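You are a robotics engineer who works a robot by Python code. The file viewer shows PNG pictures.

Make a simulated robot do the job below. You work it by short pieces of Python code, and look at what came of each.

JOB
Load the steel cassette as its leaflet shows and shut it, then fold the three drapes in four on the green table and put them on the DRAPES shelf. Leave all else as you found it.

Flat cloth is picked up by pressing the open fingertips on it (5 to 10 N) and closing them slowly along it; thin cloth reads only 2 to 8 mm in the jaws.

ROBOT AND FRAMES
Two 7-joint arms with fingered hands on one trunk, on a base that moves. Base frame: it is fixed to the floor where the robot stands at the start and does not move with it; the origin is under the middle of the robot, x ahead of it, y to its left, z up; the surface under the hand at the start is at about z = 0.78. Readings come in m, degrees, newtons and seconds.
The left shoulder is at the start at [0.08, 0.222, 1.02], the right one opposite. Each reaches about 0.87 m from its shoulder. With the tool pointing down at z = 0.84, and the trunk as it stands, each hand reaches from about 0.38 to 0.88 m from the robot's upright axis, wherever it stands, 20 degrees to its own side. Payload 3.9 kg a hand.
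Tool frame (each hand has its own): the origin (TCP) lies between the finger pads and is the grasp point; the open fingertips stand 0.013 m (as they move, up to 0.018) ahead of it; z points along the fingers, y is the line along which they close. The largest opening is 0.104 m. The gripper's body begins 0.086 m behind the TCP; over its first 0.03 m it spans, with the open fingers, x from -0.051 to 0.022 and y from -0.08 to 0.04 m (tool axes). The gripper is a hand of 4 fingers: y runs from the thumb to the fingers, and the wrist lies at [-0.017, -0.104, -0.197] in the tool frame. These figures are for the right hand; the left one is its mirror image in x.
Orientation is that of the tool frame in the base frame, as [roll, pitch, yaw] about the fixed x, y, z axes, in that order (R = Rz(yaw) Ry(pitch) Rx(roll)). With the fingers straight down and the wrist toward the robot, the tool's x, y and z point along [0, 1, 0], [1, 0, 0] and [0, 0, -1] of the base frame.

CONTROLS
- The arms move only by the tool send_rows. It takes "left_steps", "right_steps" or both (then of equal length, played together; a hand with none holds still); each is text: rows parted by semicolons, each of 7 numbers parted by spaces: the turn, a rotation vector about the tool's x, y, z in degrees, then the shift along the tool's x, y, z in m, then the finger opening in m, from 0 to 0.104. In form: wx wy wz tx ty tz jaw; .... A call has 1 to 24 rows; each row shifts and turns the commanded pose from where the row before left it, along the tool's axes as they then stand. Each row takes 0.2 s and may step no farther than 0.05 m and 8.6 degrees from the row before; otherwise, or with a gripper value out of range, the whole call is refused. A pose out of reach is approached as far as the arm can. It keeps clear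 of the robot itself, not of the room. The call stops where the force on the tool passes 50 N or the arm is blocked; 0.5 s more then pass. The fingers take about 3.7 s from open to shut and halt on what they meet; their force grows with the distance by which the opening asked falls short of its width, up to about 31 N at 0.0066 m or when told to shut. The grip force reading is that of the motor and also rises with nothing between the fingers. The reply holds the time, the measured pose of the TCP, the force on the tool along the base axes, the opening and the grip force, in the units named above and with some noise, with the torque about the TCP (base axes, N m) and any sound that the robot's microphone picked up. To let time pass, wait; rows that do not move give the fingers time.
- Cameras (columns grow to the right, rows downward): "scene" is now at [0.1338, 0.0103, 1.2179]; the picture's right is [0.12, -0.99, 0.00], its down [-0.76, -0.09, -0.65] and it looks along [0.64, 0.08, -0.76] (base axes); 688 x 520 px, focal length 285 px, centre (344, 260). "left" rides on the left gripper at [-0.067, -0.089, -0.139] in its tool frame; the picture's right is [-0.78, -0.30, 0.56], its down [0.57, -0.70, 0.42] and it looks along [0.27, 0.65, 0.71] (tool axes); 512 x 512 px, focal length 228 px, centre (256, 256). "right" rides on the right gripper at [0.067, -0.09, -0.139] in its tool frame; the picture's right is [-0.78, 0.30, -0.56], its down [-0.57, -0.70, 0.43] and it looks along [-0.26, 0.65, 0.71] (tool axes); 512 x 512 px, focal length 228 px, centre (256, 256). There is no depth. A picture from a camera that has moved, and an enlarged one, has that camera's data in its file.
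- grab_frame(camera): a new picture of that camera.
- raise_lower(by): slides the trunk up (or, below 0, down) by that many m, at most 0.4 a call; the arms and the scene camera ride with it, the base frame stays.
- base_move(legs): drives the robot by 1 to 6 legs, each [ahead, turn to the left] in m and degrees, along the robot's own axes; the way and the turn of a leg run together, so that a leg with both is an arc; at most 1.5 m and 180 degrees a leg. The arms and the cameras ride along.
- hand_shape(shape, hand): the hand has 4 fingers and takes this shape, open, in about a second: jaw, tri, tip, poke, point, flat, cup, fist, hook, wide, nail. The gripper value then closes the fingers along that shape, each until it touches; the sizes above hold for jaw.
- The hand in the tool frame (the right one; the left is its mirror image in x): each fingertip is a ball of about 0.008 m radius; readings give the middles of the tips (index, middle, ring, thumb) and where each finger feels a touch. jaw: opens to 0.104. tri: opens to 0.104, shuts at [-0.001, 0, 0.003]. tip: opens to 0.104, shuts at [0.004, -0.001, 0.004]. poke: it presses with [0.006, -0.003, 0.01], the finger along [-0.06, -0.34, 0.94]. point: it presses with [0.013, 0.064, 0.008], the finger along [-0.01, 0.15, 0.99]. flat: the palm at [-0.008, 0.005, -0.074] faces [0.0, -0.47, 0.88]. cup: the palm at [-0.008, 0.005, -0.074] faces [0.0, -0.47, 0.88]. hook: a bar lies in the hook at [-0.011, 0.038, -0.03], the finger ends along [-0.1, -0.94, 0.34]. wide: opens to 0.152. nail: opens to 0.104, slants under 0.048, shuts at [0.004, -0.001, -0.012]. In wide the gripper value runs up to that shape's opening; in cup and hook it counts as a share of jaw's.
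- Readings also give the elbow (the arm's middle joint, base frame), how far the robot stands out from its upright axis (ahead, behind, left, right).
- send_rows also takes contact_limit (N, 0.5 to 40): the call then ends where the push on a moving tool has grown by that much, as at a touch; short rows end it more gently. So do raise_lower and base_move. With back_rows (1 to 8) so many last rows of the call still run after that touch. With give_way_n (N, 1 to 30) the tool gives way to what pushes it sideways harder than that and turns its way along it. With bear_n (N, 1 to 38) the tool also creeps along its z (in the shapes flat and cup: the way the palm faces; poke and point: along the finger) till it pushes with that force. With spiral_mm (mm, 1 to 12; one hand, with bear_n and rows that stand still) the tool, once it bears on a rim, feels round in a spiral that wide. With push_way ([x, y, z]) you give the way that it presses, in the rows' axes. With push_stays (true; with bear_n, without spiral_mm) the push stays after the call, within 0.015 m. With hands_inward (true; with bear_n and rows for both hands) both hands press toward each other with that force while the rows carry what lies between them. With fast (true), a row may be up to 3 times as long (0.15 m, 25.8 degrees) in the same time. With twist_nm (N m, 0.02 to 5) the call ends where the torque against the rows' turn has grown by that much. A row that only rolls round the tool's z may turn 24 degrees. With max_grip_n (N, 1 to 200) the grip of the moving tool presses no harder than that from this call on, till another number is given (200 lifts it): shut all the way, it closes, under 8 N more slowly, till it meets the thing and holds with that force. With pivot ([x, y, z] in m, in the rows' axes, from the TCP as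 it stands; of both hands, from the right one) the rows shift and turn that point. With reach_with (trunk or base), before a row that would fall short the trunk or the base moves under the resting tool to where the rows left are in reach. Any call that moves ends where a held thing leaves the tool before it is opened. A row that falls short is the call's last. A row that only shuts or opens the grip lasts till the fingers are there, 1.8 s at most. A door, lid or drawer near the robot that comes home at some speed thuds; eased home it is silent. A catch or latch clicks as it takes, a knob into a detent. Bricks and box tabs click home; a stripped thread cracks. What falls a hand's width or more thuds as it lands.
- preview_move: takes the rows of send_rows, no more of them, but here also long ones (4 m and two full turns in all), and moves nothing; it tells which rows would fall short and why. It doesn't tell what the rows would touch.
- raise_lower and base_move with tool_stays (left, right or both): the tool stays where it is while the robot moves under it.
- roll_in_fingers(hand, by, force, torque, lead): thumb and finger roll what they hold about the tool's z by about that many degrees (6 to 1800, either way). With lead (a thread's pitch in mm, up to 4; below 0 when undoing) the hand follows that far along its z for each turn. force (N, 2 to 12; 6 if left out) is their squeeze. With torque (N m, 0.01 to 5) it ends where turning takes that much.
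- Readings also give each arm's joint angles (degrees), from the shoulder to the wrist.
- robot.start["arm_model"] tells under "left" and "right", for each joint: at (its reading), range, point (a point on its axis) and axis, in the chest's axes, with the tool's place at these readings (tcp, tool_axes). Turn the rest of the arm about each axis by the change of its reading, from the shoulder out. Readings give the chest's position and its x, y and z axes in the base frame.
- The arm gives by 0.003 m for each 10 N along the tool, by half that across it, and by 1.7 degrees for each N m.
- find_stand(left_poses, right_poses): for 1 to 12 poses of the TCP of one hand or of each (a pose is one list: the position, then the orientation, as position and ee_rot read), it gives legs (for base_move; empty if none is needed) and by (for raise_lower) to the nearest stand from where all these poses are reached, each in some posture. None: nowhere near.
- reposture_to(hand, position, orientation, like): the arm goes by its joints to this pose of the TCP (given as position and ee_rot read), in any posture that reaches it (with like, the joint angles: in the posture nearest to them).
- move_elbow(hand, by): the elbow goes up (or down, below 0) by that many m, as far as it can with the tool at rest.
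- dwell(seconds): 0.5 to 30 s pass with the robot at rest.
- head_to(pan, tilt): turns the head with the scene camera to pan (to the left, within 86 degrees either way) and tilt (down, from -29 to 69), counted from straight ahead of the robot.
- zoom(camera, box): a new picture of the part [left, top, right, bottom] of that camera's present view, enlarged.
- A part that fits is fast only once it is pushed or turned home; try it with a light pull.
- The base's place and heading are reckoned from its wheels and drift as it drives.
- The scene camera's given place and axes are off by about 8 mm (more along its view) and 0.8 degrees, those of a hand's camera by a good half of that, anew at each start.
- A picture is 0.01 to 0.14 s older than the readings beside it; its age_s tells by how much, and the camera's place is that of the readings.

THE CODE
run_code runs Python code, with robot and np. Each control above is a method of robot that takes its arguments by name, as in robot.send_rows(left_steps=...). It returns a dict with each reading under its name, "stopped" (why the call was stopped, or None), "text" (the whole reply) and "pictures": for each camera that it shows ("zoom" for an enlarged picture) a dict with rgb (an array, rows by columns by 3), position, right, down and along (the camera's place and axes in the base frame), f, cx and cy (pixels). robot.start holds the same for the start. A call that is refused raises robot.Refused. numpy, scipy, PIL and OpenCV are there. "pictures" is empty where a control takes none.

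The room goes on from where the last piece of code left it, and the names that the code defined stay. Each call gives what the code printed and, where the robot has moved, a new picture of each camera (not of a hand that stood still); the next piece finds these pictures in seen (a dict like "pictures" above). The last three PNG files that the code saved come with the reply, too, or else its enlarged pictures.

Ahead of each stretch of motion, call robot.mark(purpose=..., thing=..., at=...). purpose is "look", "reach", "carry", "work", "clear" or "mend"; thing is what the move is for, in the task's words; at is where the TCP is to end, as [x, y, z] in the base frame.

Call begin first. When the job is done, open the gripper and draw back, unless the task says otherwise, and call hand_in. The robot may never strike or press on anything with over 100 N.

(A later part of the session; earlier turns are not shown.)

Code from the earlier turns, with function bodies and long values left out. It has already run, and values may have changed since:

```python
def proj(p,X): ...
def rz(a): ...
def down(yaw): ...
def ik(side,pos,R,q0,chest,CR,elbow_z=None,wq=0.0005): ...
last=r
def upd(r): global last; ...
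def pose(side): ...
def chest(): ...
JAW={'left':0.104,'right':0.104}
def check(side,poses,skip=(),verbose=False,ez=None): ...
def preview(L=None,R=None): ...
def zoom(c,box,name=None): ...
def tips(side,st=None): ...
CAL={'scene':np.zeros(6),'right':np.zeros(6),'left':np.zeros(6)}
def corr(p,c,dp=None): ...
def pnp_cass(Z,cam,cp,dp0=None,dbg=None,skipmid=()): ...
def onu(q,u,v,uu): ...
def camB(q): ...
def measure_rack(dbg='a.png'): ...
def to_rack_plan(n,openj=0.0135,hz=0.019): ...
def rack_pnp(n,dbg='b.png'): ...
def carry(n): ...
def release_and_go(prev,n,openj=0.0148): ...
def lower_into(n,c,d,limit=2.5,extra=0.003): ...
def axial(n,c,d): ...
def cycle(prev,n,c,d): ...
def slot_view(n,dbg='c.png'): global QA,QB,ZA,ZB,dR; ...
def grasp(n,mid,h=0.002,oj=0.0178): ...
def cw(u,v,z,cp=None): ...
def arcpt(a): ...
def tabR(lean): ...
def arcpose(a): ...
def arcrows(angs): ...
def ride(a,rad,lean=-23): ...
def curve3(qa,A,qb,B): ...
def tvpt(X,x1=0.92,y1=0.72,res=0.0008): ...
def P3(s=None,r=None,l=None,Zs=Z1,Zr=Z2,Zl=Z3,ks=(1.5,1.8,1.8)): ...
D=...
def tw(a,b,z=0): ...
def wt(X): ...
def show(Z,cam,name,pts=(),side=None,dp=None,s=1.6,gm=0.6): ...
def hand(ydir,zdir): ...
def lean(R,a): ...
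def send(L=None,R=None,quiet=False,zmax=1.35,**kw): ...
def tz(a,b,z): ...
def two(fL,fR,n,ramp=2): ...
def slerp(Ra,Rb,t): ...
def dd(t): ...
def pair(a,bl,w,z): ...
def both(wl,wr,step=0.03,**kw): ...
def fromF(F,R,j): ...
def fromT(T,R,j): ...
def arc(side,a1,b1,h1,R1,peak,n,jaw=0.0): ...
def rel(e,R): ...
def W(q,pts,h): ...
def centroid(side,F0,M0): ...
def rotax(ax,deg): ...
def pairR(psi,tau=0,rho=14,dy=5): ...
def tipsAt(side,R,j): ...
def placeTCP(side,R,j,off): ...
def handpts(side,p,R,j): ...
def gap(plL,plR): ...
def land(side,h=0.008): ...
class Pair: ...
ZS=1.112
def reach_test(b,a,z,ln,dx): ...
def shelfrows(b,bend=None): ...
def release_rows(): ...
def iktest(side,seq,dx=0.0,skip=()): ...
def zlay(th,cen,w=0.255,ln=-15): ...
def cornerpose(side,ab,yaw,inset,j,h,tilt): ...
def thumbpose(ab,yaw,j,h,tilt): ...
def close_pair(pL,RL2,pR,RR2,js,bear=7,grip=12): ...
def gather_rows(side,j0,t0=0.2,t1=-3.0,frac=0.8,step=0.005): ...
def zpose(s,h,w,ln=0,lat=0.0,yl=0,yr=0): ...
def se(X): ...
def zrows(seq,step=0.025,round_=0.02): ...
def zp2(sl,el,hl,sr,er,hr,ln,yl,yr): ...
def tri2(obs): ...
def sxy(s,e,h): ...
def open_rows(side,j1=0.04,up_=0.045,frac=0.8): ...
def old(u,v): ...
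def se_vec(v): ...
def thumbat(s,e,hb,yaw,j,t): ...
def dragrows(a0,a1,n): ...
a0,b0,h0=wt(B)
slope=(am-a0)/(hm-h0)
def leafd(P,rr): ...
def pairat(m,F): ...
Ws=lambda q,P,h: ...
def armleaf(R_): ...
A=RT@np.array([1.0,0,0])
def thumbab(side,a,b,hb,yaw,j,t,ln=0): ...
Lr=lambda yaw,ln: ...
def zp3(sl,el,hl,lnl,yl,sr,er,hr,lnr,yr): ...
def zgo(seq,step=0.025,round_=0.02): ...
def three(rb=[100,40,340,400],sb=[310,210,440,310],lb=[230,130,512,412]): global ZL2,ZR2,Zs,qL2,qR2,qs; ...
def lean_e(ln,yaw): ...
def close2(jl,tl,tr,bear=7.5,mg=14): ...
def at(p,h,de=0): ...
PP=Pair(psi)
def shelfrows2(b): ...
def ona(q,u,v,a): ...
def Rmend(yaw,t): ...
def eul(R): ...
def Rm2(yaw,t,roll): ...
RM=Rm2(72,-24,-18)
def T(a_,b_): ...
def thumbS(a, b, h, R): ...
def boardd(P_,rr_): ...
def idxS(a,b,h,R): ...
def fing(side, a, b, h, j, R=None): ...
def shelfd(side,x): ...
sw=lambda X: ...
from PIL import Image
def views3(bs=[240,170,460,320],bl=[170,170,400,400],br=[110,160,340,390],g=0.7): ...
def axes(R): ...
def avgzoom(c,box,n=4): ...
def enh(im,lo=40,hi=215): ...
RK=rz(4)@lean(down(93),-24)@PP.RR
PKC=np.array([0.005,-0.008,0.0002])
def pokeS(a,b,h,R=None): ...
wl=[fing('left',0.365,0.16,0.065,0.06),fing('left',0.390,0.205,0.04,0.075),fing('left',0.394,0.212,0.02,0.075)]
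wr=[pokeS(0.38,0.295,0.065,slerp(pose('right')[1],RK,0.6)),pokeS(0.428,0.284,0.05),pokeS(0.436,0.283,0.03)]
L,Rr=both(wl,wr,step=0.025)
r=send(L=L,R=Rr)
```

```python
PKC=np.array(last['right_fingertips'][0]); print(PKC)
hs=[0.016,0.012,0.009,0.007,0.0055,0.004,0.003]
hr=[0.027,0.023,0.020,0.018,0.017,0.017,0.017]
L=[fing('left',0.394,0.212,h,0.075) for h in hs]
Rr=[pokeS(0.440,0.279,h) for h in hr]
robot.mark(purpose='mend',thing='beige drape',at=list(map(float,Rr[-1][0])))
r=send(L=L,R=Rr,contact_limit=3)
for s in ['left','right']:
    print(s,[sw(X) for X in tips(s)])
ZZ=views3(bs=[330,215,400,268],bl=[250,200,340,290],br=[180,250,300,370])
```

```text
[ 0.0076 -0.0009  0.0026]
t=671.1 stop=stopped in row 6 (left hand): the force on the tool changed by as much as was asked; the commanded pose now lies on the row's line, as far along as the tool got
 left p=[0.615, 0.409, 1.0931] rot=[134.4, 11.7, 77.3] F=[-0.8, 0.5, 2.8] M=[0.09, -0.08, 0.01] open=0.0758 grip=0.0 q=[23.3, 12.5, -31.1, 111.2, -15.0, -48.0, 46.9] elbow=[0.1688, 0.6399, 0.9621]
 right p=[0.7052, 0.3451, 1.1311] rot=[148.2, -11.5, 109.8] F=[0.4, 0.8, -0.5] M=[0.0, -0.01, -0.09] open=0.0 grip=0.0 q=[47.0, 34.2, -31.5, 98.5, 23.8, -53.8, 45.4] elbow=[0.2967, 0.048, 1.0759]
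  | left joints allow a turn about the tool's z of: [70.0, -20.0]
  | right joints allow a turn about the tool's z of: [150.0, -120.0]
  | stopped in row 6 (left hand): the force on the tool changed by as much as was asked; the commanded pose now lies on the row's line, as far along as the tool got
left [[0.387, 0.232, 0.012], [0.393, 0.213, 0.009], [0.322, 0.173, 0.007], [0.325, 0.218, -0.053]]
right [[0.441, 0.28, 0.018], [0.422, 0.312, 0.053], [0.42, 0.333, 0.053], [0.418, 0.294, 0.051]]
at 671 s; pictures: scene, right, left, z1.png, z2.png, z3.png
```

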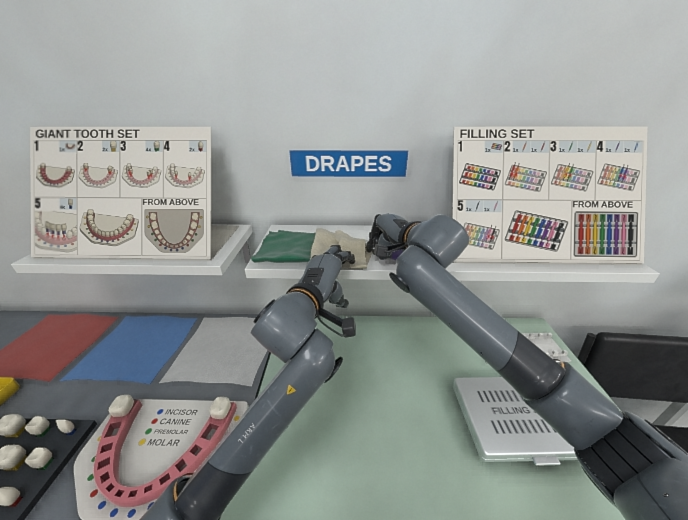

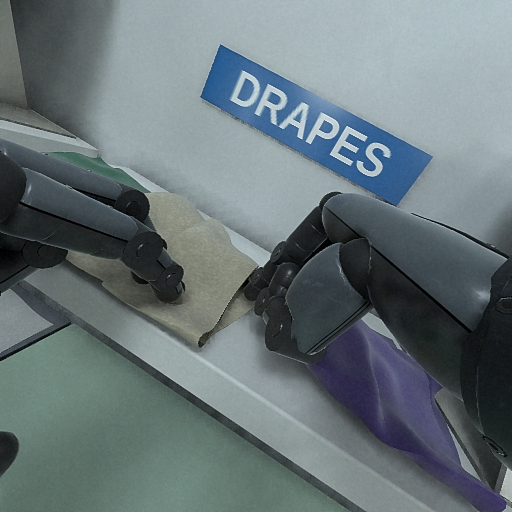

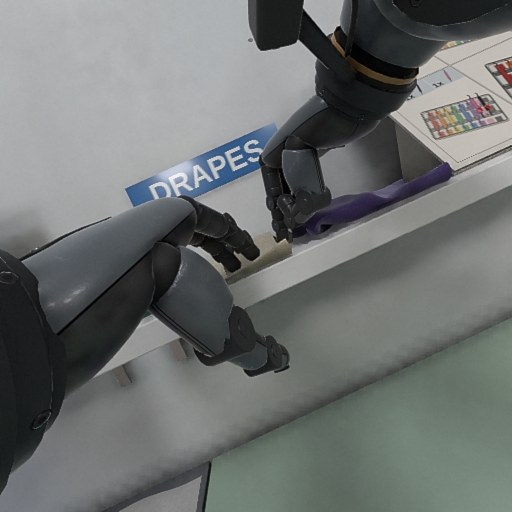

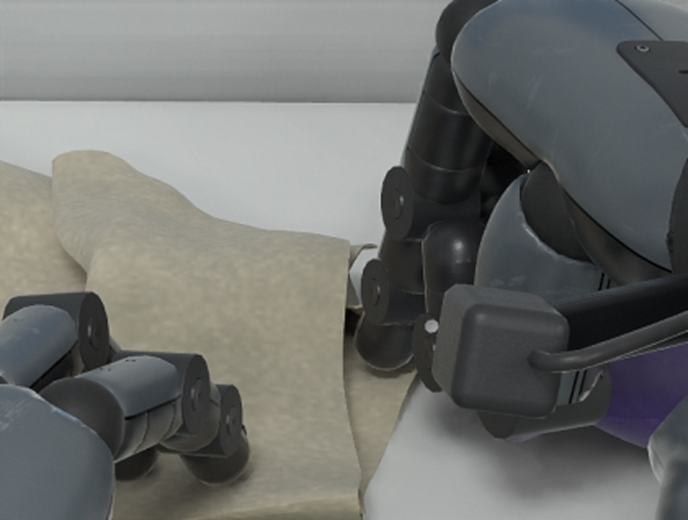

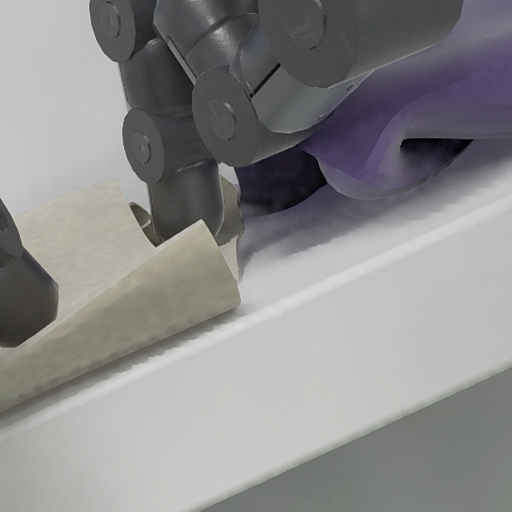

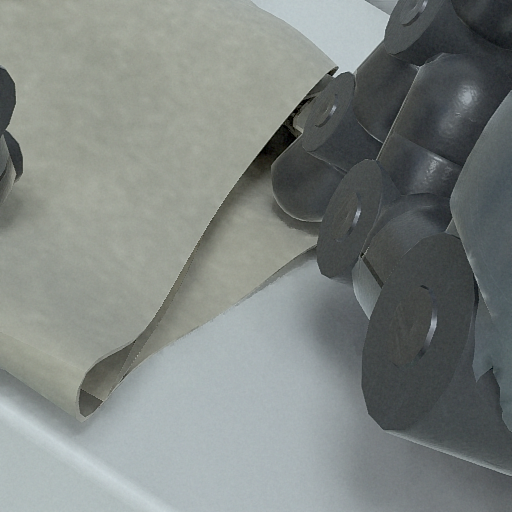

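```python
qS=corr(ZZ[0],CAL['scene'],D['s8']); qL=corr(ZZ[1],CAL['left'],None); qR=corr(ZZ[2],CAL['right'],None)
print('knuckle',T((qL,322,85),(qR,390,430)),T((qS,505,437),(qR,390,430)),T((qS,505,437),(qL,322,85)))
print('thumb joint',T((qL,232,165),(qR,335,278)))
print('tip',T((qS,385,345),(qR,302,190)))
ZL=zoom('left',[260,160,400,280]); qL=show(ZL,'left','z2.png',s=1.6,gm=0.7)
```

```text
knuckle ([0.386, 0.299, 0.022], [0.0064, 0.0064]) ([0.361, 0.299, 0.037], [0.0014, 0.0014]) ([0.389, 0.298, 0.021], [0.0042, 0.0042])
thumb joint ([0.423, 0.287, 0.014], [0.0053, 0.0053])
tip ([0.46, 0.28, 0.004], [0.0001, 0.0001])
at 671 s; pictures: z2.png
```

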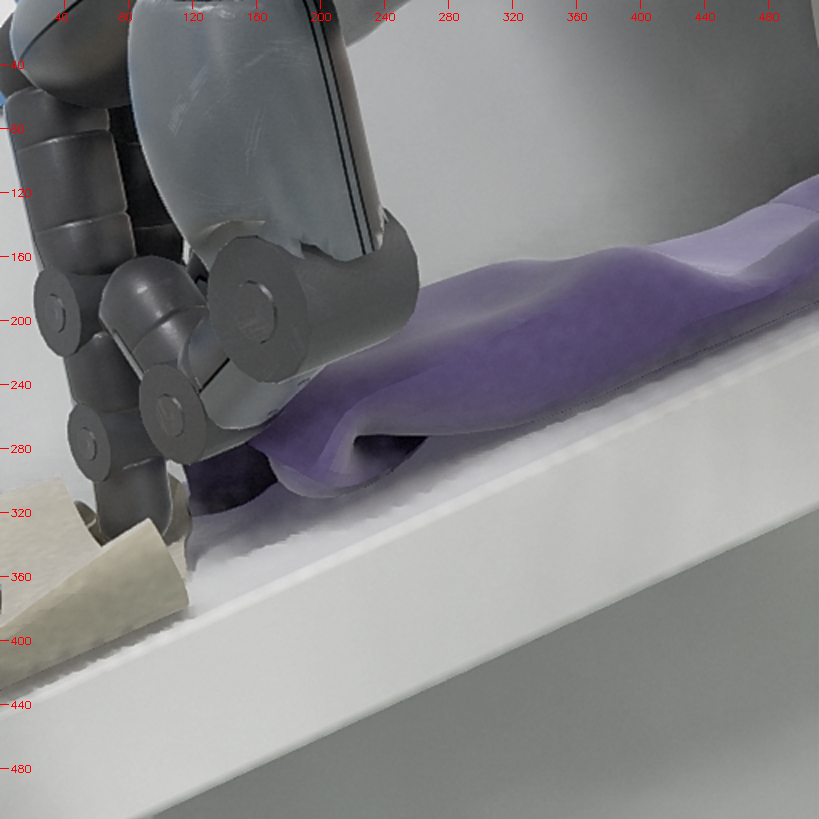

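```python
RK2=rz(-6)@lean(down(93),-12)@PP.RR
Rn=pose('right')[1]
aa=[0.442,0.444,0.447,0.451,0.456,0.461,0.466,0.471,0.476,0.481,0.486,0.491,0.496,0.501,0.506,0.511,0.516,0.521]
Rr=[pokeS(a,0.280,0.0175,slerp(Rn,RK2,min(1,(i+1)/6))) for i,a in enumerate(aa)]
Lnow=(*pose('left'),0.075)
print(gap([Lnow]*len(Rr),[(p,R,0) for p,R,j in Rr]),armleaf(Rr))
preview(R=Rr)
w=check('right',Rr)
```

```text
[0.05  0.05  0.051 0.05  0.049 0.048 0.048 0.049 0.051 0.052 0.054 0.056
 0.059 0.06  0.06  0.06  0.061 0.062] [0.108 0.108 0.107 0.107 0.106 0.106 0.105 0.105 0.104 0.103 0.102 0.101
 0.1   0.099 0.097 0.096 0.094 0.093]
every row is in reach
right fingertips at the last pose, as now bent (base frame): [[0.785, 0.356, 1.129], [0.769, 0.326, 1.167], [0.765, 0.305, 1.169], [0.768, 0.344, 1.167]]
end q [ 65.  25. -34.  69.  30. -59.  47.] {'table': (0.234, 'elbow', 0), 'shelf': (0.03, 'hand', 4), 'shelf2': (0.295, 'cam', 13), 'wall': (0.049, 'hand', 17), 'cass': (0.23, 'elbow', 0), 'model': (0.461, 'cam', 0), 'leaflet': (0.073, 'wrist', 17), 'leaflet2': (0.335, 'cam', 17)}
at 671 s; pictures: scene
```

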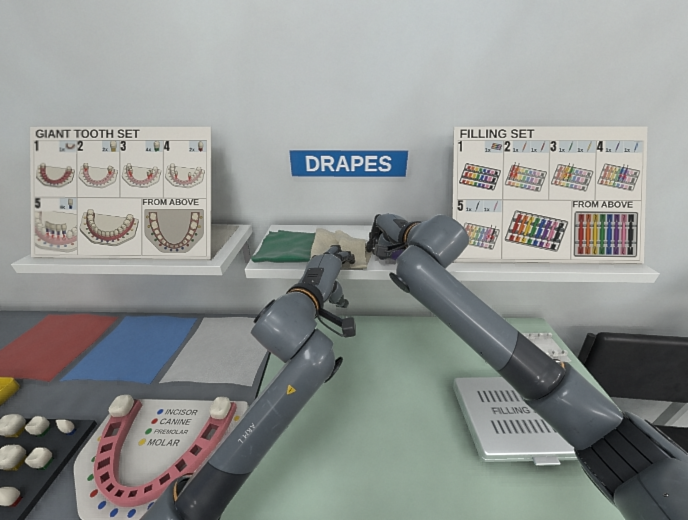

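```python
robot.mark(purpose='mend',thing='beige drape',at=list(map(float,Rr[-1][0])))
r=send(R=Rr,contact_limit=6)
for s in ['left','right']:
    print(s,[sw(X) for X in tips(s)])
ZZ=views3(bs=[320,212,400,272],bl=[230,190,330,290],br=[170,230,310,370])
```

```text
t=675.1 stop=None
 right p=[0.7841, 0.349, 1.1304] rot=[160.3, -14.3, 97.2] F=[0.3, 0.4, -0.6] M=[0.01, -0.01, -0.04] open=0.0 grip=0.1 q=[64.9, 25.0, -33.5, 69.2, 29.3, -59.6, 46.1] elbow=[0.345, 0.1192, 1.1371]
  | right joints allow a turn about the tool's z of: [60.0, -60.0]
left [[0.387, 0.232, 0.013], [0.393, 0.212, 0.009], [0.323, 0.172, 0.008], [0.325, 0.218, -0.052]]
right [[0.521, 0.28, 0.017], [0.504, 0.31, 0.056], [0.499, 0.33, 0.057], [0.503, 0.291, 0.055]]
at 675 s; pictures: scene, right, z1.png, z2.png, z3.png
```

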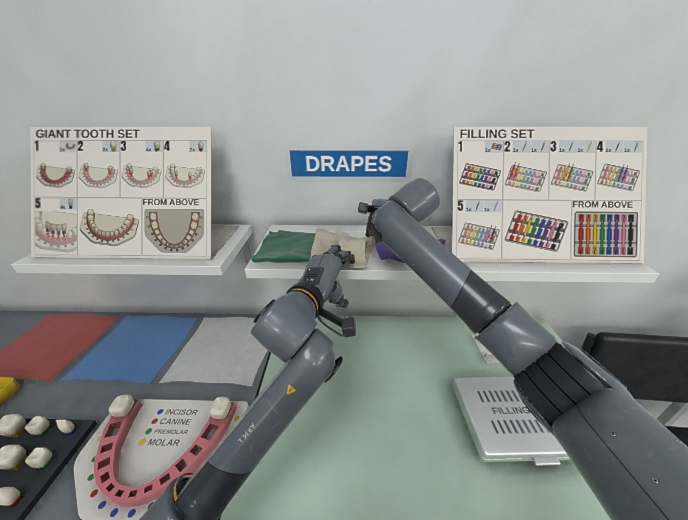

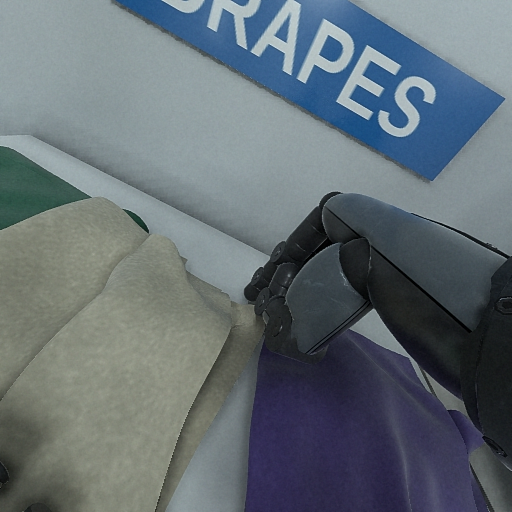

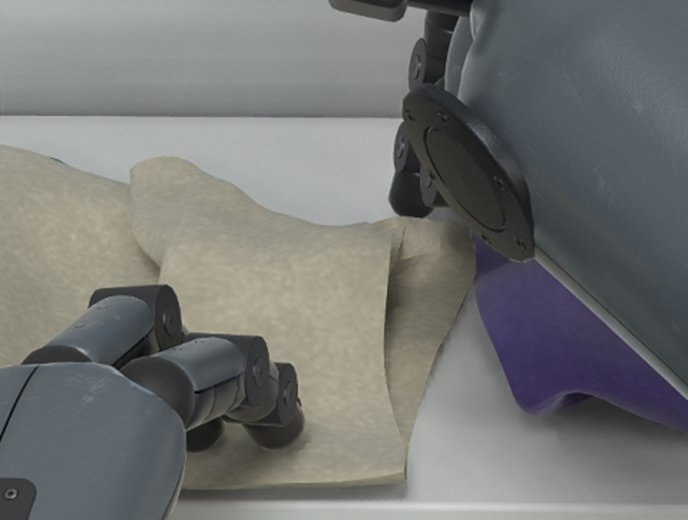

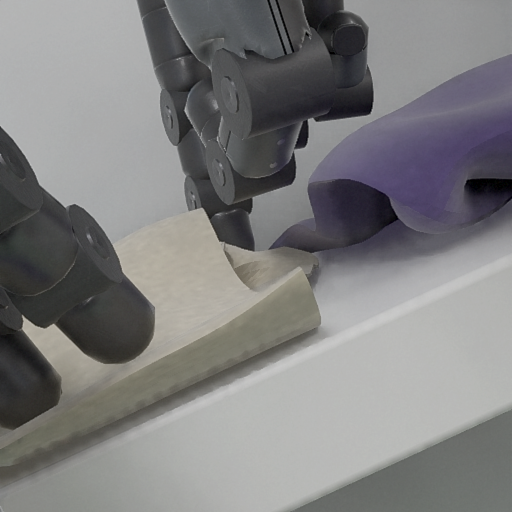

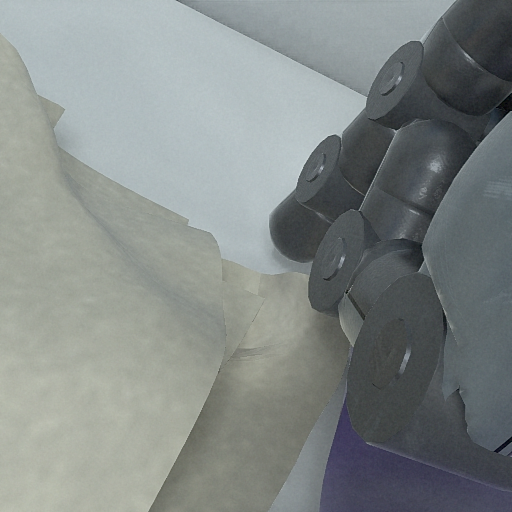

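```python
ZR=avgzoom('right',[170,250,280,360]); ZR['rgb']=enh(ZR['rgb'],50,180); qR=show(ZR,'right','z3.png',s=1.8,gm=1.0)
ZR0=avgzoom('right',[0,140,372,512]); ZR0['rgb']=enh(ZR0['rgb'],30,190); qR0=show(ZR0,'right','z2.png',s=1.8,gm=1.0)
ZS_=avgzoom('scene',[345,225,385,255]); ZS_['rgb']=enh(ZS_['rgb'],60,200); qS=show(ZS_,'scene','z1.png',dp=D['s8'],s=1.5,gm=1.0)
print(sw(qR['position']))
```

```text
[0.382, 0.258, 0.128]
at 675 s; pictures: z3.png, z2.png, z1.png
```

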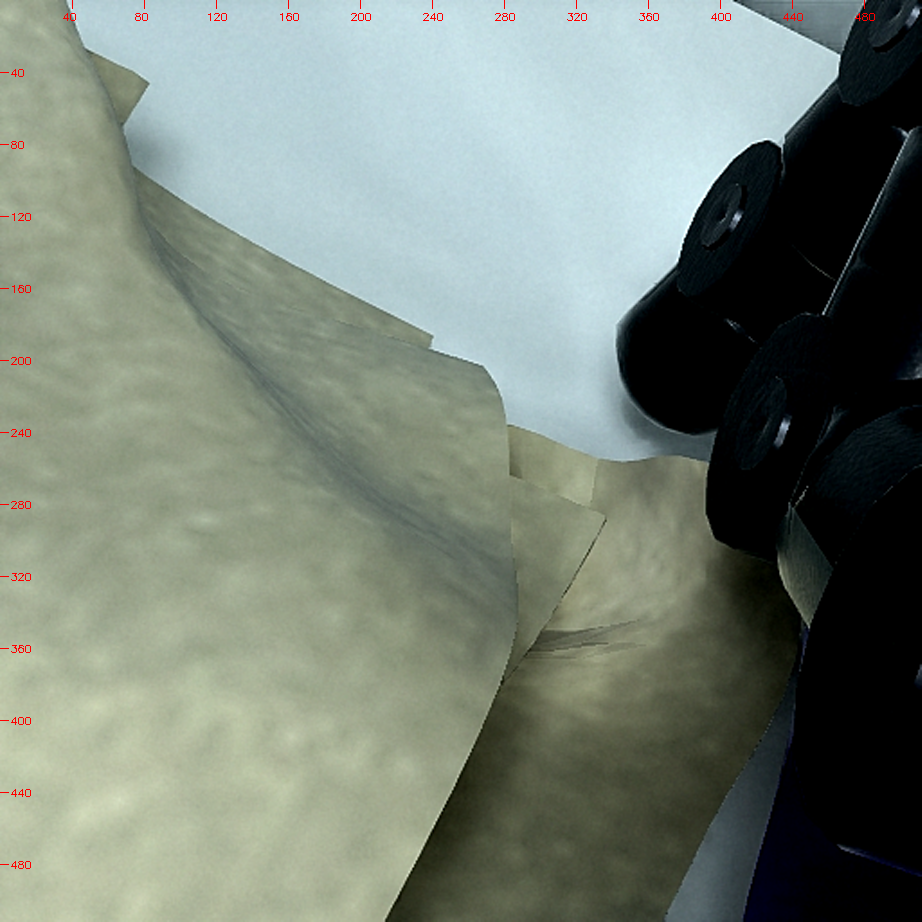

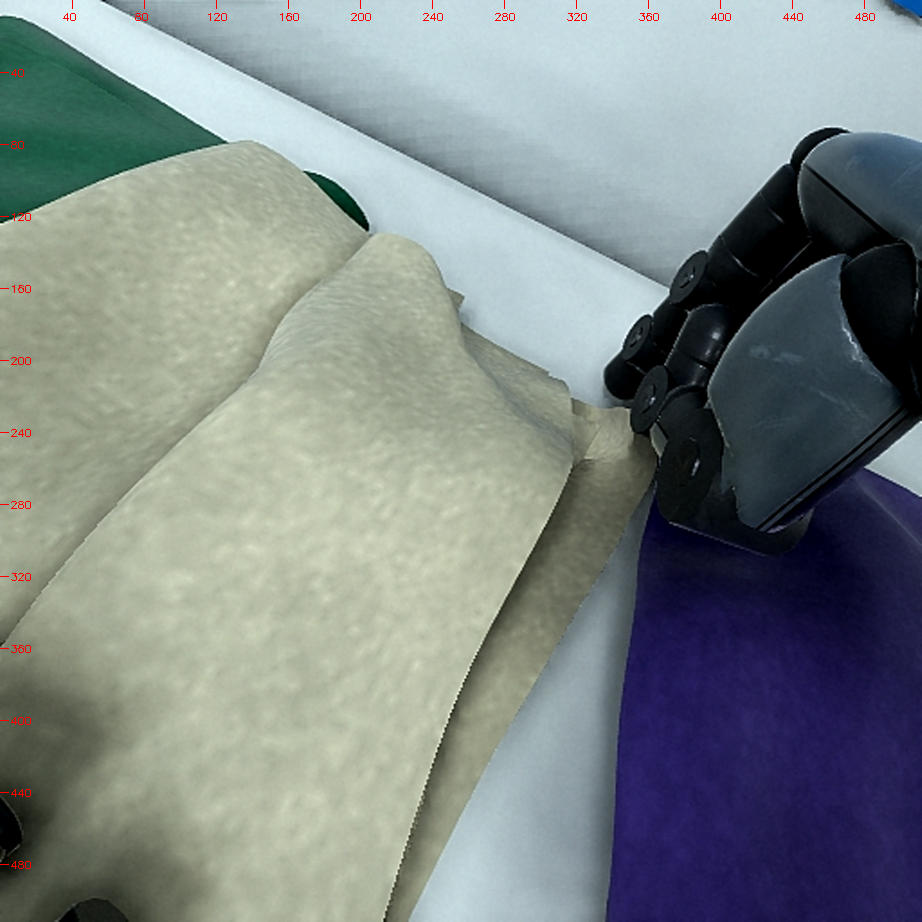

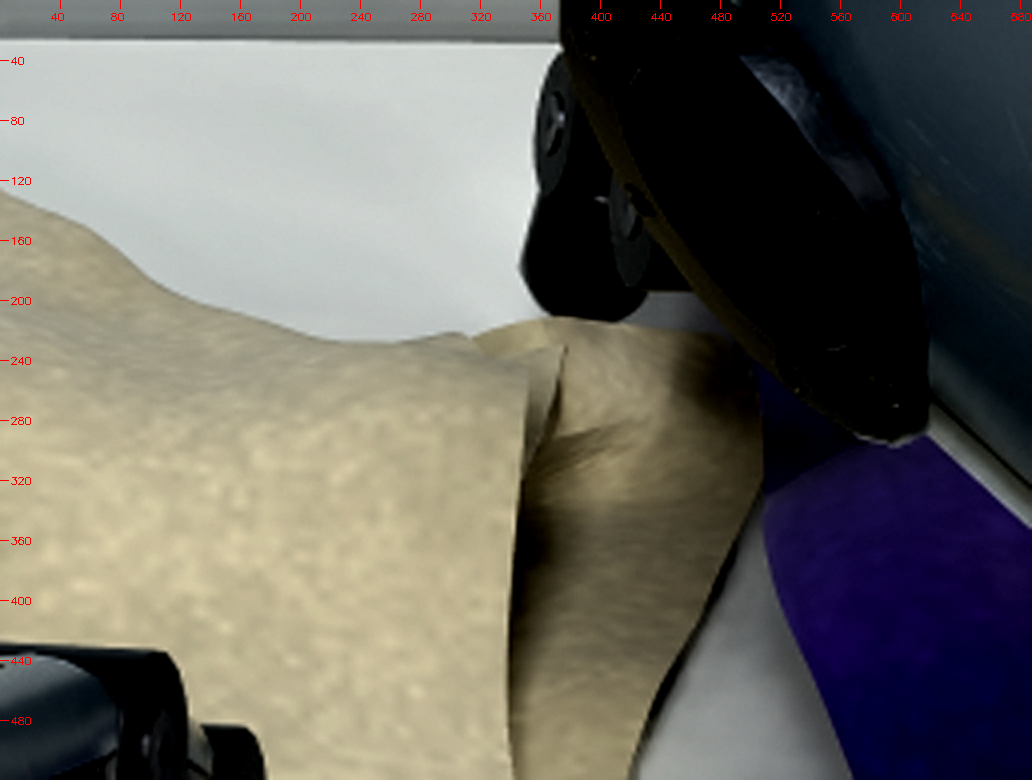

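```python
print('c3',T((qR,336,287),(qS,378,229)))
print('c2',T((qR,268,203),(qS,303,222)))
for h in [0.006,0.012,0.018]:
    print(h,'c1,c2,c3,c4a,c4b,pleat',Ws(qR,[(240,187),(268,203),(336,287),(395,256),(446,350),(83,46)],h),'c4 scene',Ws(qS,[(500,228)],h))
for h in [0.015,0.025,0.035]:
    print(h,'far edge',Ws(qR0,[(135,79),(205,128),(215,130),(243,150)],h))
Z=robot.start['pictures']['scene']; Image.fromarray(Z['rgb']).resize((1376,1040)).save('st.png')
```

```text
c3 ([0.491, 0.276, 0.021], [0.0005, 0.0005])
c2 ([0.51, 0.264, 0.013], [0.0007, 0.0007])
0.006 c1,c2,c3,c4a,c4b,pleat [[0.518, 0.259], [0.518, 0.264], [0.507, 0.279], [0.519, 0.287], [0.505, 0.299], [0.534, 0.222]] c4 scene [[0.522, 0.298]]
0.012 c1,c2,c3,c4a,c4b,pleat [[0.511, 0.258], [0.511, 0.264], [0.501, 0.278], [0.513, 0.286], [0.499, 0.297], [0.526, 0.224]] c4 scene [[0.51, 0.297]]
0.018 c1,c2,c3,c4a,c4b,pleat [[0.505, 0.258], [0.504, 0.263], [0.494, 0.277], [0.506, 0.285], [0.493, 0.295], [0.519, 0.226]] c4 scene [[0.498, 0.295]]
0.015 far edge [[0.545, 0.134], [0.531, 0.187], [0.534, 0.192], [0.529, 0.212]]
0.025 far edge [[0.53, 0.145], [0.518, 0.193], [0.52, 0.198], [0.516, 0.217]]
0.035 far edge [[0.516, 0.156], [0.505, 0.2], [0.507, 0.204], [0.503, 0.221]]
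at 675 s; pictures: st.png
```

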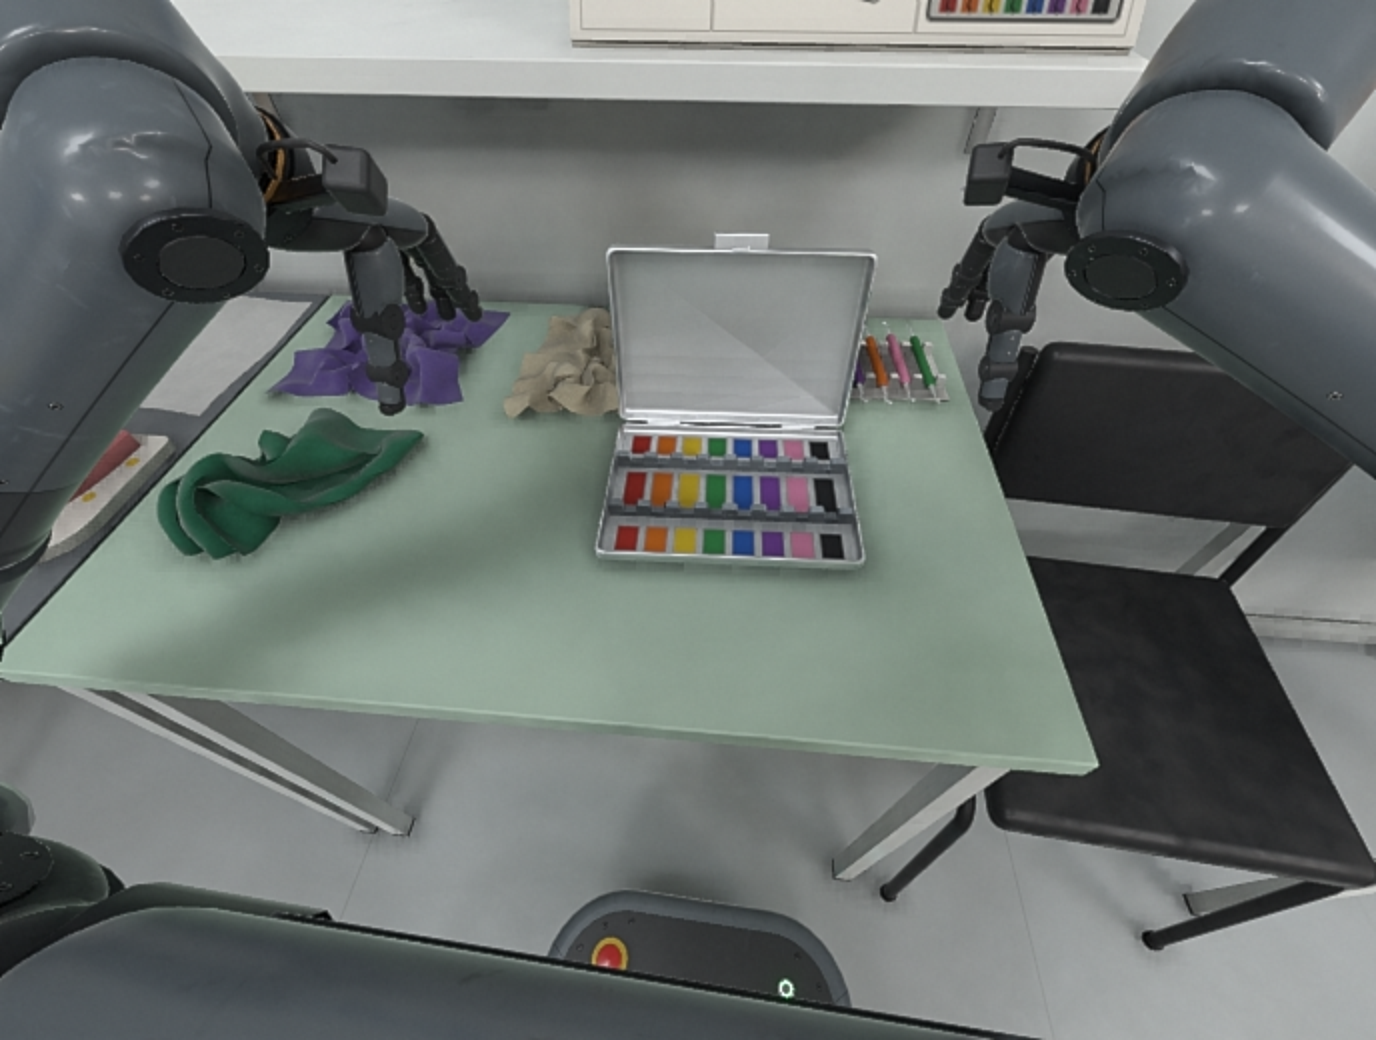

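```python
ZR=avgzoom('right',[340,320,512,512]); ZR['rgb']=enh(ZR['rgb'],10,150); qR=show(ZR,'right','z3.png',s=1.8,gm=0.8)
ZL=avgzoom('left',[340,130,480,250]); ZL['rgb']=enh(ZL['rgb'],20,190); qL=show(ZL,'left','z2.png',s=1.8,gm=0.8)
for h in [0.005,0.015]:
    print(h,[proj(qR,tz(a,b,ZS+h)).round(0) for a,b in [(0.543,0.447),(0.529,0.451),(0.50,0.465)]])
```

```text
0.005 [array([242., 112.]), array([270., 154.]), array([354., 267.])]
0.015 [array([264.,  97.]), array([294., 139.]), array([384., 253.])]
at 675 s; pictures: z3.png, z2.png
```

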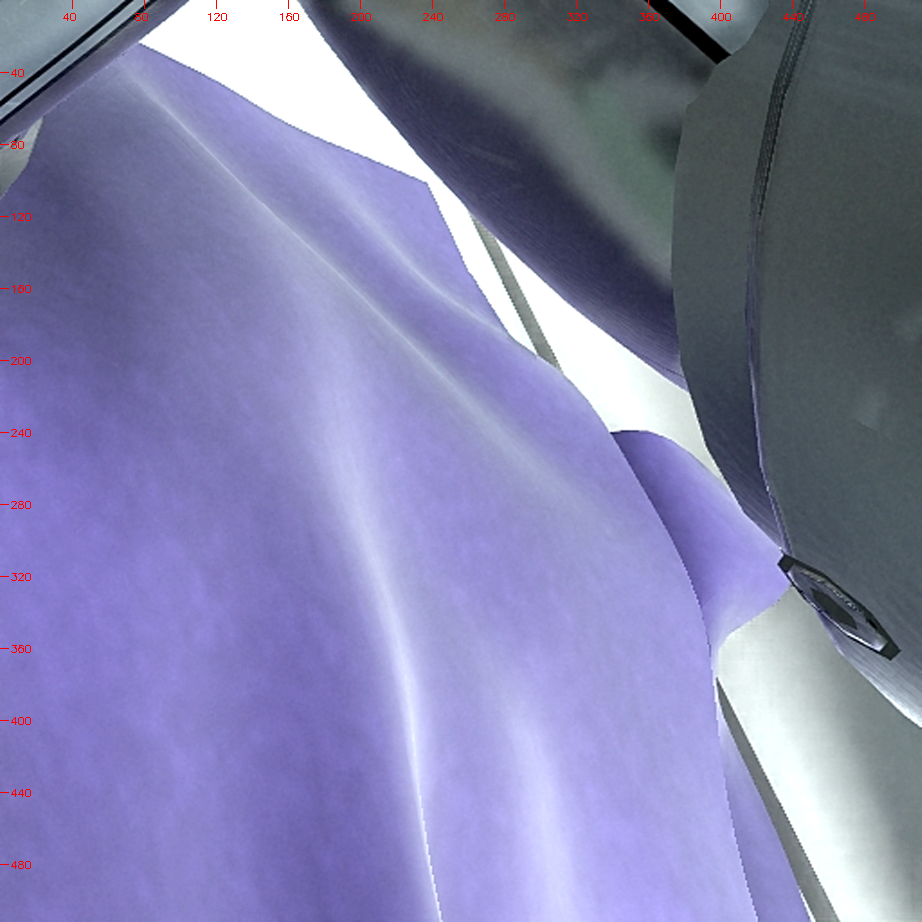

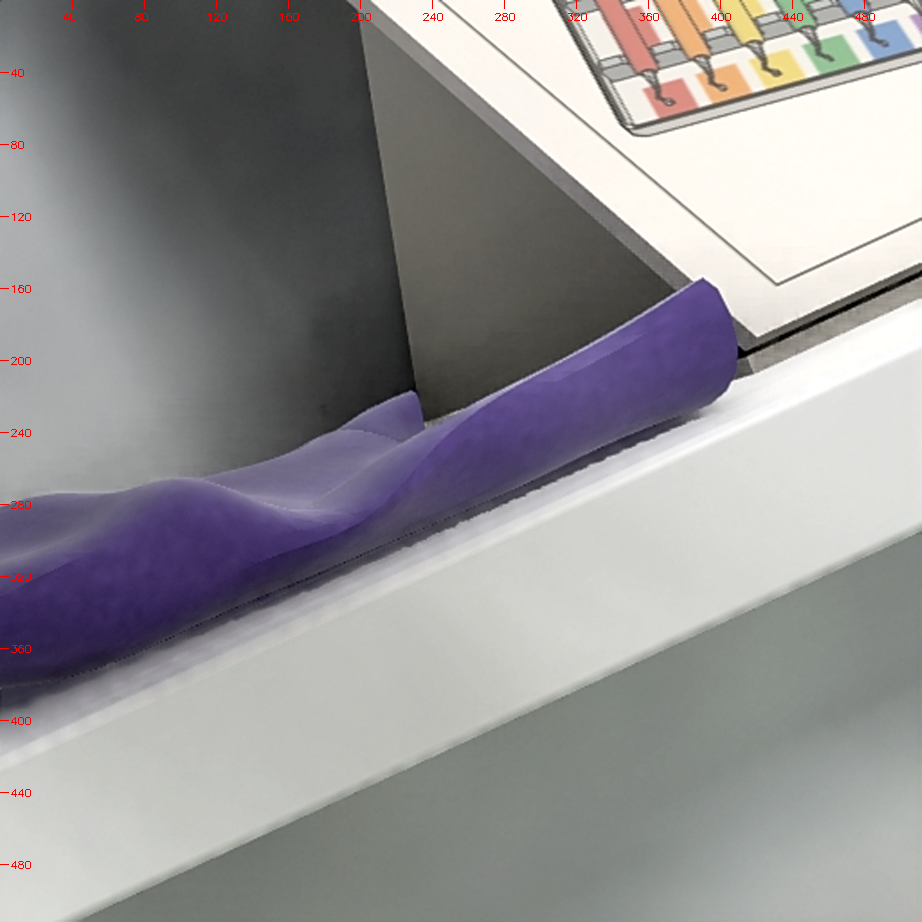

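```python
print(a0,h0,slope,b0)
def pokepts(side,p,R):
    s=1 if side=='right' else -1
    S=[((0.0076,-0.0009,0.0026),0.009),((0.008,0.012,-0.018),0.011),((0.010,0.028,-0.04),0.012),((0.012,0.03,-0.085),0.014),
       ((-0.011,0.0,-0.04),0.011),((-0.011,0.028,-0.035),0.012),((-0.011,0.032,-0.085),0.014),((-0.032,-0.004,-0.045),0.011),((-0.036,0.026,-0.04),0.013),((-0.038,0.03,-0.09),0.015),
       ((0.018,0.002,-0.034),0.01),((0.01,-0.025,-0.028),0.012),((0.002,-0.045,-0.04),0.016),((0.0,-0.055,-0.075),0.02),((0.0,-0.06,-0.1),0.025),((-0.02,-0.01,-0.11),0.032),((-0.015,-0.05,-0.14),0.035),((-0.017,-0.08,-0.165),0.04),((-0.017,-0.104,-0.197),0.05),((-0.017,-0.125,-0.235),0.055),((0.067,-0.09,-0.143),0.02),((0.035,-0.088,-0.158),0.012)]
    P=np.array([a for a,_ in S])*np.array([s,1,1]); return p+P@R.T,np.array([b for _,b in S])
def pokeX(side,a,b,h,R):
    s=1 if side=='right' else -1
    return (tz(a,b,ZS+h)-R@(PKC*np.array([s,1,1])),R,0.104)
ch,CR=chest()
for side,Rs_ in [('left',[(f'{th},{dy}',rz(dy)@lean(down(93),th)@PP.RL) for th in (-24,-12) for dy in (0,-15,-30,-45)]),('right',[('RM',RM)]+[(f'{y},{t},{ro}',Rm2(y,t,ro)) for y in (70,55,40) for t,ro in ((15,0),(25,0),(15,15),(15,-15),(25,15),(25,-15))])]:
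    for nm,R in Rs_:
        q=np.array(last[side+'_joint angles'],float); out=[]
        for a in (0.465,0.495,0.525):
            p,_,_=pokeX(side,a,0.461,0.02,R); P_,r_=pokepts(side,p,R); d=boardd(P_,r_)
            q,e,_a=ik(side,p,R,q,ch,CR); out.append((round(float(d.min()),3),int(d.argmin()),round(float(e),3)))
        print(side,nm,axes(R)[2],out,q.round(0),'low',round(float((P_[3:,2]-r_[3:]).min()-ZS),3))
```

```text
0.4118194489272959 0.336 0.5578093353074197 0.4637004914641277
left -24,0 (0.46, 0.33, -0.83) [(-0.001, 10, 0.0), (0.011, 12, 0.0), (0.019, 13, 0.012)] [ 105.  -11. -140.   21.   89.  -18.   94.] low 0.016
left -24,-15 (0.36, 0.43, -0.83) [(0.002, 10, 0.0), (0.018, 3, 0.0), (0.035, 3, 0.015)] [ 101.   -5. -109.   21.   89.  -11.   56.] low 0.016
left -24,-30 (0.23, 0.51, -0.83) [(0.006, 10, 0.0), (0.022, 3, 0.009), (0.041, 3, 0.028)] [ 94.  -2. -61.  21.  91. -20.   1.] low 0.016
left -24,-45 (0.09, 0.56, -0.83) [(0.01, 10, 0.012), (0.025, 3, 0.029), (0.029, 8, 0.046)] [ 91.  -2. -36.  21.  91. -31. -27.] low 0.016
left -12,0 (0.28, 0.32, -0.91) [(-0.0, 11, 0.0), (0.01, 12, 0.009), (0.018, 13, 0.026)] [ 105.   -7. -112.   21.   89.  -28.   72.] low 0.027
left -12,-15 (0.19, 0.38, -0.91) [(0.005, 10, 0.0), (0.023, 3, 0.013), (0.037, 13, 0.031)] [101.  -4. -90.  21.  90. -25.  42.] low 0.027
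left -12,-30 (0.08, 0.41, -0.91) [(0.007, 3, 0.008), (0.025, 3, 0.024), (0.035, 5, 0.042)] [ 97.  -2. -66.  21.  91. -29.  10.] low 0.027
left -12,-45 (-0.03, 0.42, -0.91) [(0.004, 3, 0.024), (0.026, 3, 0.04), (0.021, 8, 0.057)] [ 95.  -1. -47.  21.  91. -35. -14.] low 0.027
right RM (0.25, 0.43, -0.87) [(-0.01, 8, 0.0), (-0.013, 9, 0.0), (-0.001, 15, 0.0)] [ 70.  30. -46.  59.   6. -80.  54.] low 0.024
right 70,15,0 (-0.24, -0.1, -0.97) [(-0.023, 15, 0.0), (-0.014, 15, 0.004), (-0.033, 16, 0.017)] [ 98.  28. -86.  21.  90. -73.  38.] low 0.037
right 70,25,0 (-0.39, -0.17, -0.91) [(-0.023, 15, 0.007), (-0.032, 16, 0.02), (-0.032, 17, 0.033)] [ 97.  29. -81.  21.  90. -77.  36.] low 0.03
right 70,15,15 (-0.13, -0.34, -0.93) [(-0.017, 15, 0.0), (-0.021, 15, 0.0), (-0.027, 16, 0.007)] [ 95.  31. -74.  21.  91. -71.  40.] low 0.029
right 70,15,-15 (-0.33, 0.14, -0.93) [(-0.031, 15, 0.0), (-0.011, 16, 0.013), (-0.01, 16, 0.026)] [100.  24. -97.  21.  90. -75.  34.] low 0.04
right 70,25,15 (-0.27, -0.4, -0.88) [(-0.031, 15, 0.0), (-0.021, 16, 0.01), (-0.023, 16, 0.023)] [ 94.  32. -70.  21.  91. -75.  41.] low 0.023
right 70,25,-15 (-0.48, 0.08, -0.88) [(-0.015, 16, 0.015), (-0.021, 16, 0.029), (-0.018, 17, 0.042)] [ 99.  25. -92.  21.  90. -79.  31.] low 0.033
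right 55,15,0 (-0.2, -0.16, -0.97) [(-0.016, 15, 0.0), (-0.022, 15, 0.004), (-0.033, 16, 0.017)] [ 99.  27. -90.  21.  90. -76.  53.] low 0.037
right 55,25,0 (-0.33, -0.26, -0.91) [(-0.031, 15, 0.005), (-0.025, 16, 0.018), (-0.027, 17, 0.031)] [ 98.  29. -83.  21.  90. -80.  52.] low 0.03
right 55,15,15 (-0.04, -0.36, -0.93) [(-0.011, 9, 0.0), (-0.03, 15, 0.0), (-0.023, 14, 0.002)] [ 96.  30. -81.  21.  90. -72.  57.] low 0.029
right 55,15,-15 (-0.36, 0.05, -0.93) [(-0.031, 15, 0.005), (-0.013, 16, 0.018), (-0.007, 16, 0.032)] [100.  24. -99.  21.  90. -79.  49.] low 0.04
right 55,25,15 (-0.16, -0.46, -0.88) [(-0.018, 15, 0.0), (-0.02, 15, 0.003), (-0.034, 16, 0.016)] [ 95.  31. -74.  21.  91. -76.  56.] low 0.023
right 55,25,-15 (-0.48, -0.05, -0.88) [(-0.019, 16, 0.019), (-0.023, 16, 0.032), (-0.019, 17, 0.045)] [ 99.  26. -92.  21.  90. -82.  46.] low 0.033
right 40,15,0 (-0.16, -0.21, -0.97) [(-0.01, 9, 0.0), (-0.03, 15, 0.006), (-0.031, 16, 0.019)] [ 99.  26. -93.  21.  90. -80.  69.] low 0.037
right 40,25,0 (-0.25, -0.34, -0.91) [(-0.02, 15, 0.004), (-0.019, 16, 0.017), (-0.024, 16, 0.03)] [ 98.  28. -85.  21.  90. -82.  67.] low 0.03
right 40,15,15 (0.06, -0.36, -0.93) [(-0.01, 6, 0.0), (-0.018, 15, 0.0), (-0.02, 15, 0.0)] [ 93.  27. -62.  21.  66. -79.  73.] low 0.029
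right 40,15,-15 (-0.36, -0.04, -0.93) [(-0.028, 15, 0.011), (-0.015, 16, 0.025), (-0.005, 16, 0.038)] [ 100.   23. -100.   21.   90.  -84.   63.] low 0.04
right 40,25,15 (-0.04, -0.48, -0.88) [(-0.01, 9, 0.0), (-0.029, 15, 0.0), (-0.023, 16, 0.011)] [ 96.  30. -79.  21.  90. -78.  72.] low 0.023
right 40,25,-15 (-0.45, -0.17, -0.88) [(-0.023, 15, 0.022), (-0.025, 16, 0.035), (-0.023, 18, 0.048)] [ 99.  26. -92.  21.  90. -86.  60.] low 0.033
at 675 s; pictures: none, as the robot has not moved
```

```python
qRp=qR
print('top corner',[Ws(qRp,[(237,102)],h) for h in (0.003,0.008,0.013)])
def tiltR(yaw,th,side_):  # side_: lean so the finger points to the right
    return rotax(A,side_)@rz(yaw)@lean(down(93),th)@PP.RR
for yaw in (-20,-30,-40,-50):
  for th in (-30,-20):
    for sd_ in (0,-10,-20):
        R=tiltR(yaw,th,sd_)
        q=np.array(last['right_joint angles'],float); out=[]
        for a,h in ((0.535,0.045),(0.535,0.012),(0.515,0.012),(0.515,0.045)):
            p,_,_=pokeX('right',a,0.436,h,R); P_,r_=pokepts('right',p,R); d=boardd(P_,r_)
            q,e,_a=ik('right',p,R,q,ch,CR); out.append((round(float(d.min()),3),int(d.argmin()),round(float(e),3)))
            if h==0.012: low=round(float((P_[3:,2]-r_[3:]).min()-ZS),3)
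        print(yaw,th,sd_,axes(R)[2],out,q.round(0),'low',low)
print(robot.start['arm_model']['right']['range'])
```

```text
top corner [[[0.55, 0.45]], [[0.543, 0.442]], [[0.536, 0.435]]]
-20 -30 0 (0.62, -0.07, -0.78) [(-0.012, 15, 0.0), (-0.028, 15, 0.0), (-0.011, 15, 0.0), (-0.012, 6, 0.0)] [ 48.  36. -26.  85.   6. -53.  55.] low 0.002
-20 -30 -10 (0.62, 0.07, -0.78) [(-0.008, 15, 0.0), (-0.021, 15, 0.0), (-0.007, 15, 0.0), (-0.007, 9, 0.0)] [ 51.  38. -30.  84.   4. -55.  52.] low 0.002
-20 -30 -20 (0.62, 0.2, -0.76) [(-0.008, 9, 0.0), (-0.008, 15, 0.0), (-0.009, 9, 0.0), (-0.004, 9, 0.0)] [ 53.  40. -35.  84.   1. -56.  48.] low 0.002
-20 -20 0 (0.49, -0.13, -0.86) [(-0.019, 15, 0.0), (-0.029, 15, 0.0), (-0.018, 15, 0.0), (-0.007, 9, 0.0)] [ 54.  37. -26.  82.  19. -61.  52.] low 0.012
-20 -20 -10 (0.49, 0.03, -0.87) [(-0.016, 15, 0.0), (-0.027, 15, 0.0), (-0.014, 15, 0.0), (-0.012, 9, 0.0)] [ 56.  38. -31.  81.  15. -63.  49.] low 0.012
-20 -20 -20 (0.49, 0.18, -0.86) [(-0.005, 15, 0.0), (-0.011, 15, 0.0), (-0.004, 15, 0.0), (-0.015, 9, 0.0)] [ 59.  39. -36.  80.  12. -64.  46.] low 0.011
-30 -30 0 (0.62, 0.04, -0.78) [(-0.009, 9, 0.0), (-0.02, 15, 0.0), (-0.011, 9, 0.0), (-0.01, 6, 0.0)] [ 51.  35. -30.  83.  -3. -61.  66.] low 0.002
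-30 -30 -10 (0.62, 0.17, -0.76) [(-0.013, 9, 0.0), (-0.008, 15, 0.0), (-0.014, 9, 0.0), (0.0, 9, 0.0)] [ 53.  36. -35.  82.  -6. -62.  63.] low -0.0
-30 -30 -20 (0.62, 0.3, -0.72) [(-0.005, 9, 0.0), (0.004, 9, 0.0), (-0.005, 9, 0.0), (0.004, 7, 0.0)] [ 55.  37. -39.  81.  -9. -63.  59.] low -0.002
-30 -20 0 (0.5, -0.04, -0.86) [(-0.014, 15, 0.0), (-0.03, 15, 0.0), (-0.013, 15, 0.0), (-0.013, 9, 0.0)] [ 56.  35. -29.  80.   9. -67.  62.] low 0.012
-30 -20 -10 (0.5, 0.11, -0.86) [(-0.006, 15, 0.0), (-0.015, 15, 0.0), (-0.005, 15, 0.0), (-0.009, 9, 0.0)] [ 58.  36. -34.  79.   5. -69.  59.] low 0.01
-30 -20 -20 (0.5, 0.26, -0.83) [(-0.006, 9, 0.0), (0.001, 15, 0.0), (-0.007, 9, 0.0), (-0.006, 9, 0.0)] [ 59.  36. -39.  78.   2. -70.  56.] low 0.007
-40 -30 0 (0.61, 0.15, -0.78) [(-0.014, 9, 0.0), (-0.006, 15, 0.0), (-0.012, 9, 0.0), (-0.003, 6, 0.0)] [ 55.  33. -35.  79.  -8. -71.  75.] low 0.002
-40 -30 -10 (0.61, 0.28, -0.74) [(-0.01, 9, 0.0), (-0.003, 9, 0.0), (-0.009, 9, 0.0), (0.003, 7, 0.0)] [ 57.  34. -40.  78. -12. -71.  72.] low -0.002
-40 -30 -20 (0.61, 0.41, -0.68) [(0.004, 9, 0.0), (0.006, 9, 0.0), (0.004, 9, 0.0), (0.005, 7, 0.0)] [ 58.  35. -45.  77. -16. -71.  69.] low -0.006
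-40 -20 0 (0.5, 0.05, -0.86) [(-0.007, 9, 0.0), (-0.017, 15, 0.0), (-0.009, 9, 0.0), (-0.011, 6, 0.0)] [ 59.  33. -33.  77.   3. -75.  72.] low 0.012
-40 -20 -10 (0.5, 0.2, -0.84) [(-0.011, 9, 0.0), (-0.002, 15, 0.0), (-0.012, 9, 0.0), (-0.002, 9, 0.0)] [ 60.  33. -38.  76.  -2. -76.  69.] low 0.008
-40 -20 -20 (0.5, 0.34, -0.8) [(-0.006, 9, 0.0), (0.005, 9, 0.0), (-0.006, 9, 0.0), (0.003, 9, 0.0)] [ 62.  34. -43.  74.  -6. -76.  66.] low 0.004
-50 -30 0 (0.57, 0.25, -0.78) [(-0.008, 9, 0.0), (-0.006, 9, 0.0), (-0.007, 9, 0.0), (0.004, 7, 0.0)] [ 60.  31. -41.  73. -11. -80.  83.] low 0.002
-50 -30 -10 (0.57, 0.38, -0.73) [(0.0, 9, 0.0), (-0.001, 9, 0.0), (0.001, 9, 0.0), (0.004, 8, 0.0)] [ 61.  32. -46.  72. -15. -80.  80.] low -0.003
-50 -30 -20 (0.57, 0.5, -0.65) [(0.014, 9, 0.0), (0.014, 9, 0.0), (0.015, 9, 0.0), (0.003, 8, 0.0)] [ 63.  32. -51.  70. -19. -80.  77.] low -0.009
-50 -20 0 (0.48, 0.13, -0.86) [(-0.014, 9, 0.0), (-0.004, 15, 0.0), (-0.014, 9, 0.0), (-0.009, 6, 0.0)] [ 63.  30. -37.  72.  -1. -82.  80.] low 0.012
-50 -20 -10 (0.48, 0.28, -0.83) [(-0.012, 9, 0.0), (-0.001, 9, 0.0), (-0.011, 9, 0.0), (0.005, 7, 0.0)] [ 64.  30. -42.  70.  -6. -83.  77.] low 0.006
-50 -20 -20 (0.48, 0.42, -0.77) [(0.003, 9, 0.0), (0.006, 9, 0.0), (0.003, 9, 0.0), (0.006, 8, 0.0)] [ 65.  30. -47.  68. -10. -83.  75.] low 0.001
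[[-66.0, 170.0], [-23.0, 147.0], [-147.0, 147.0], [2.0, 144.0], [-164.0, 164.0], [-115.0, 115.0], [-172.0, 172.0]]
at 675 s; pictures: none, as the robot has not moved
```

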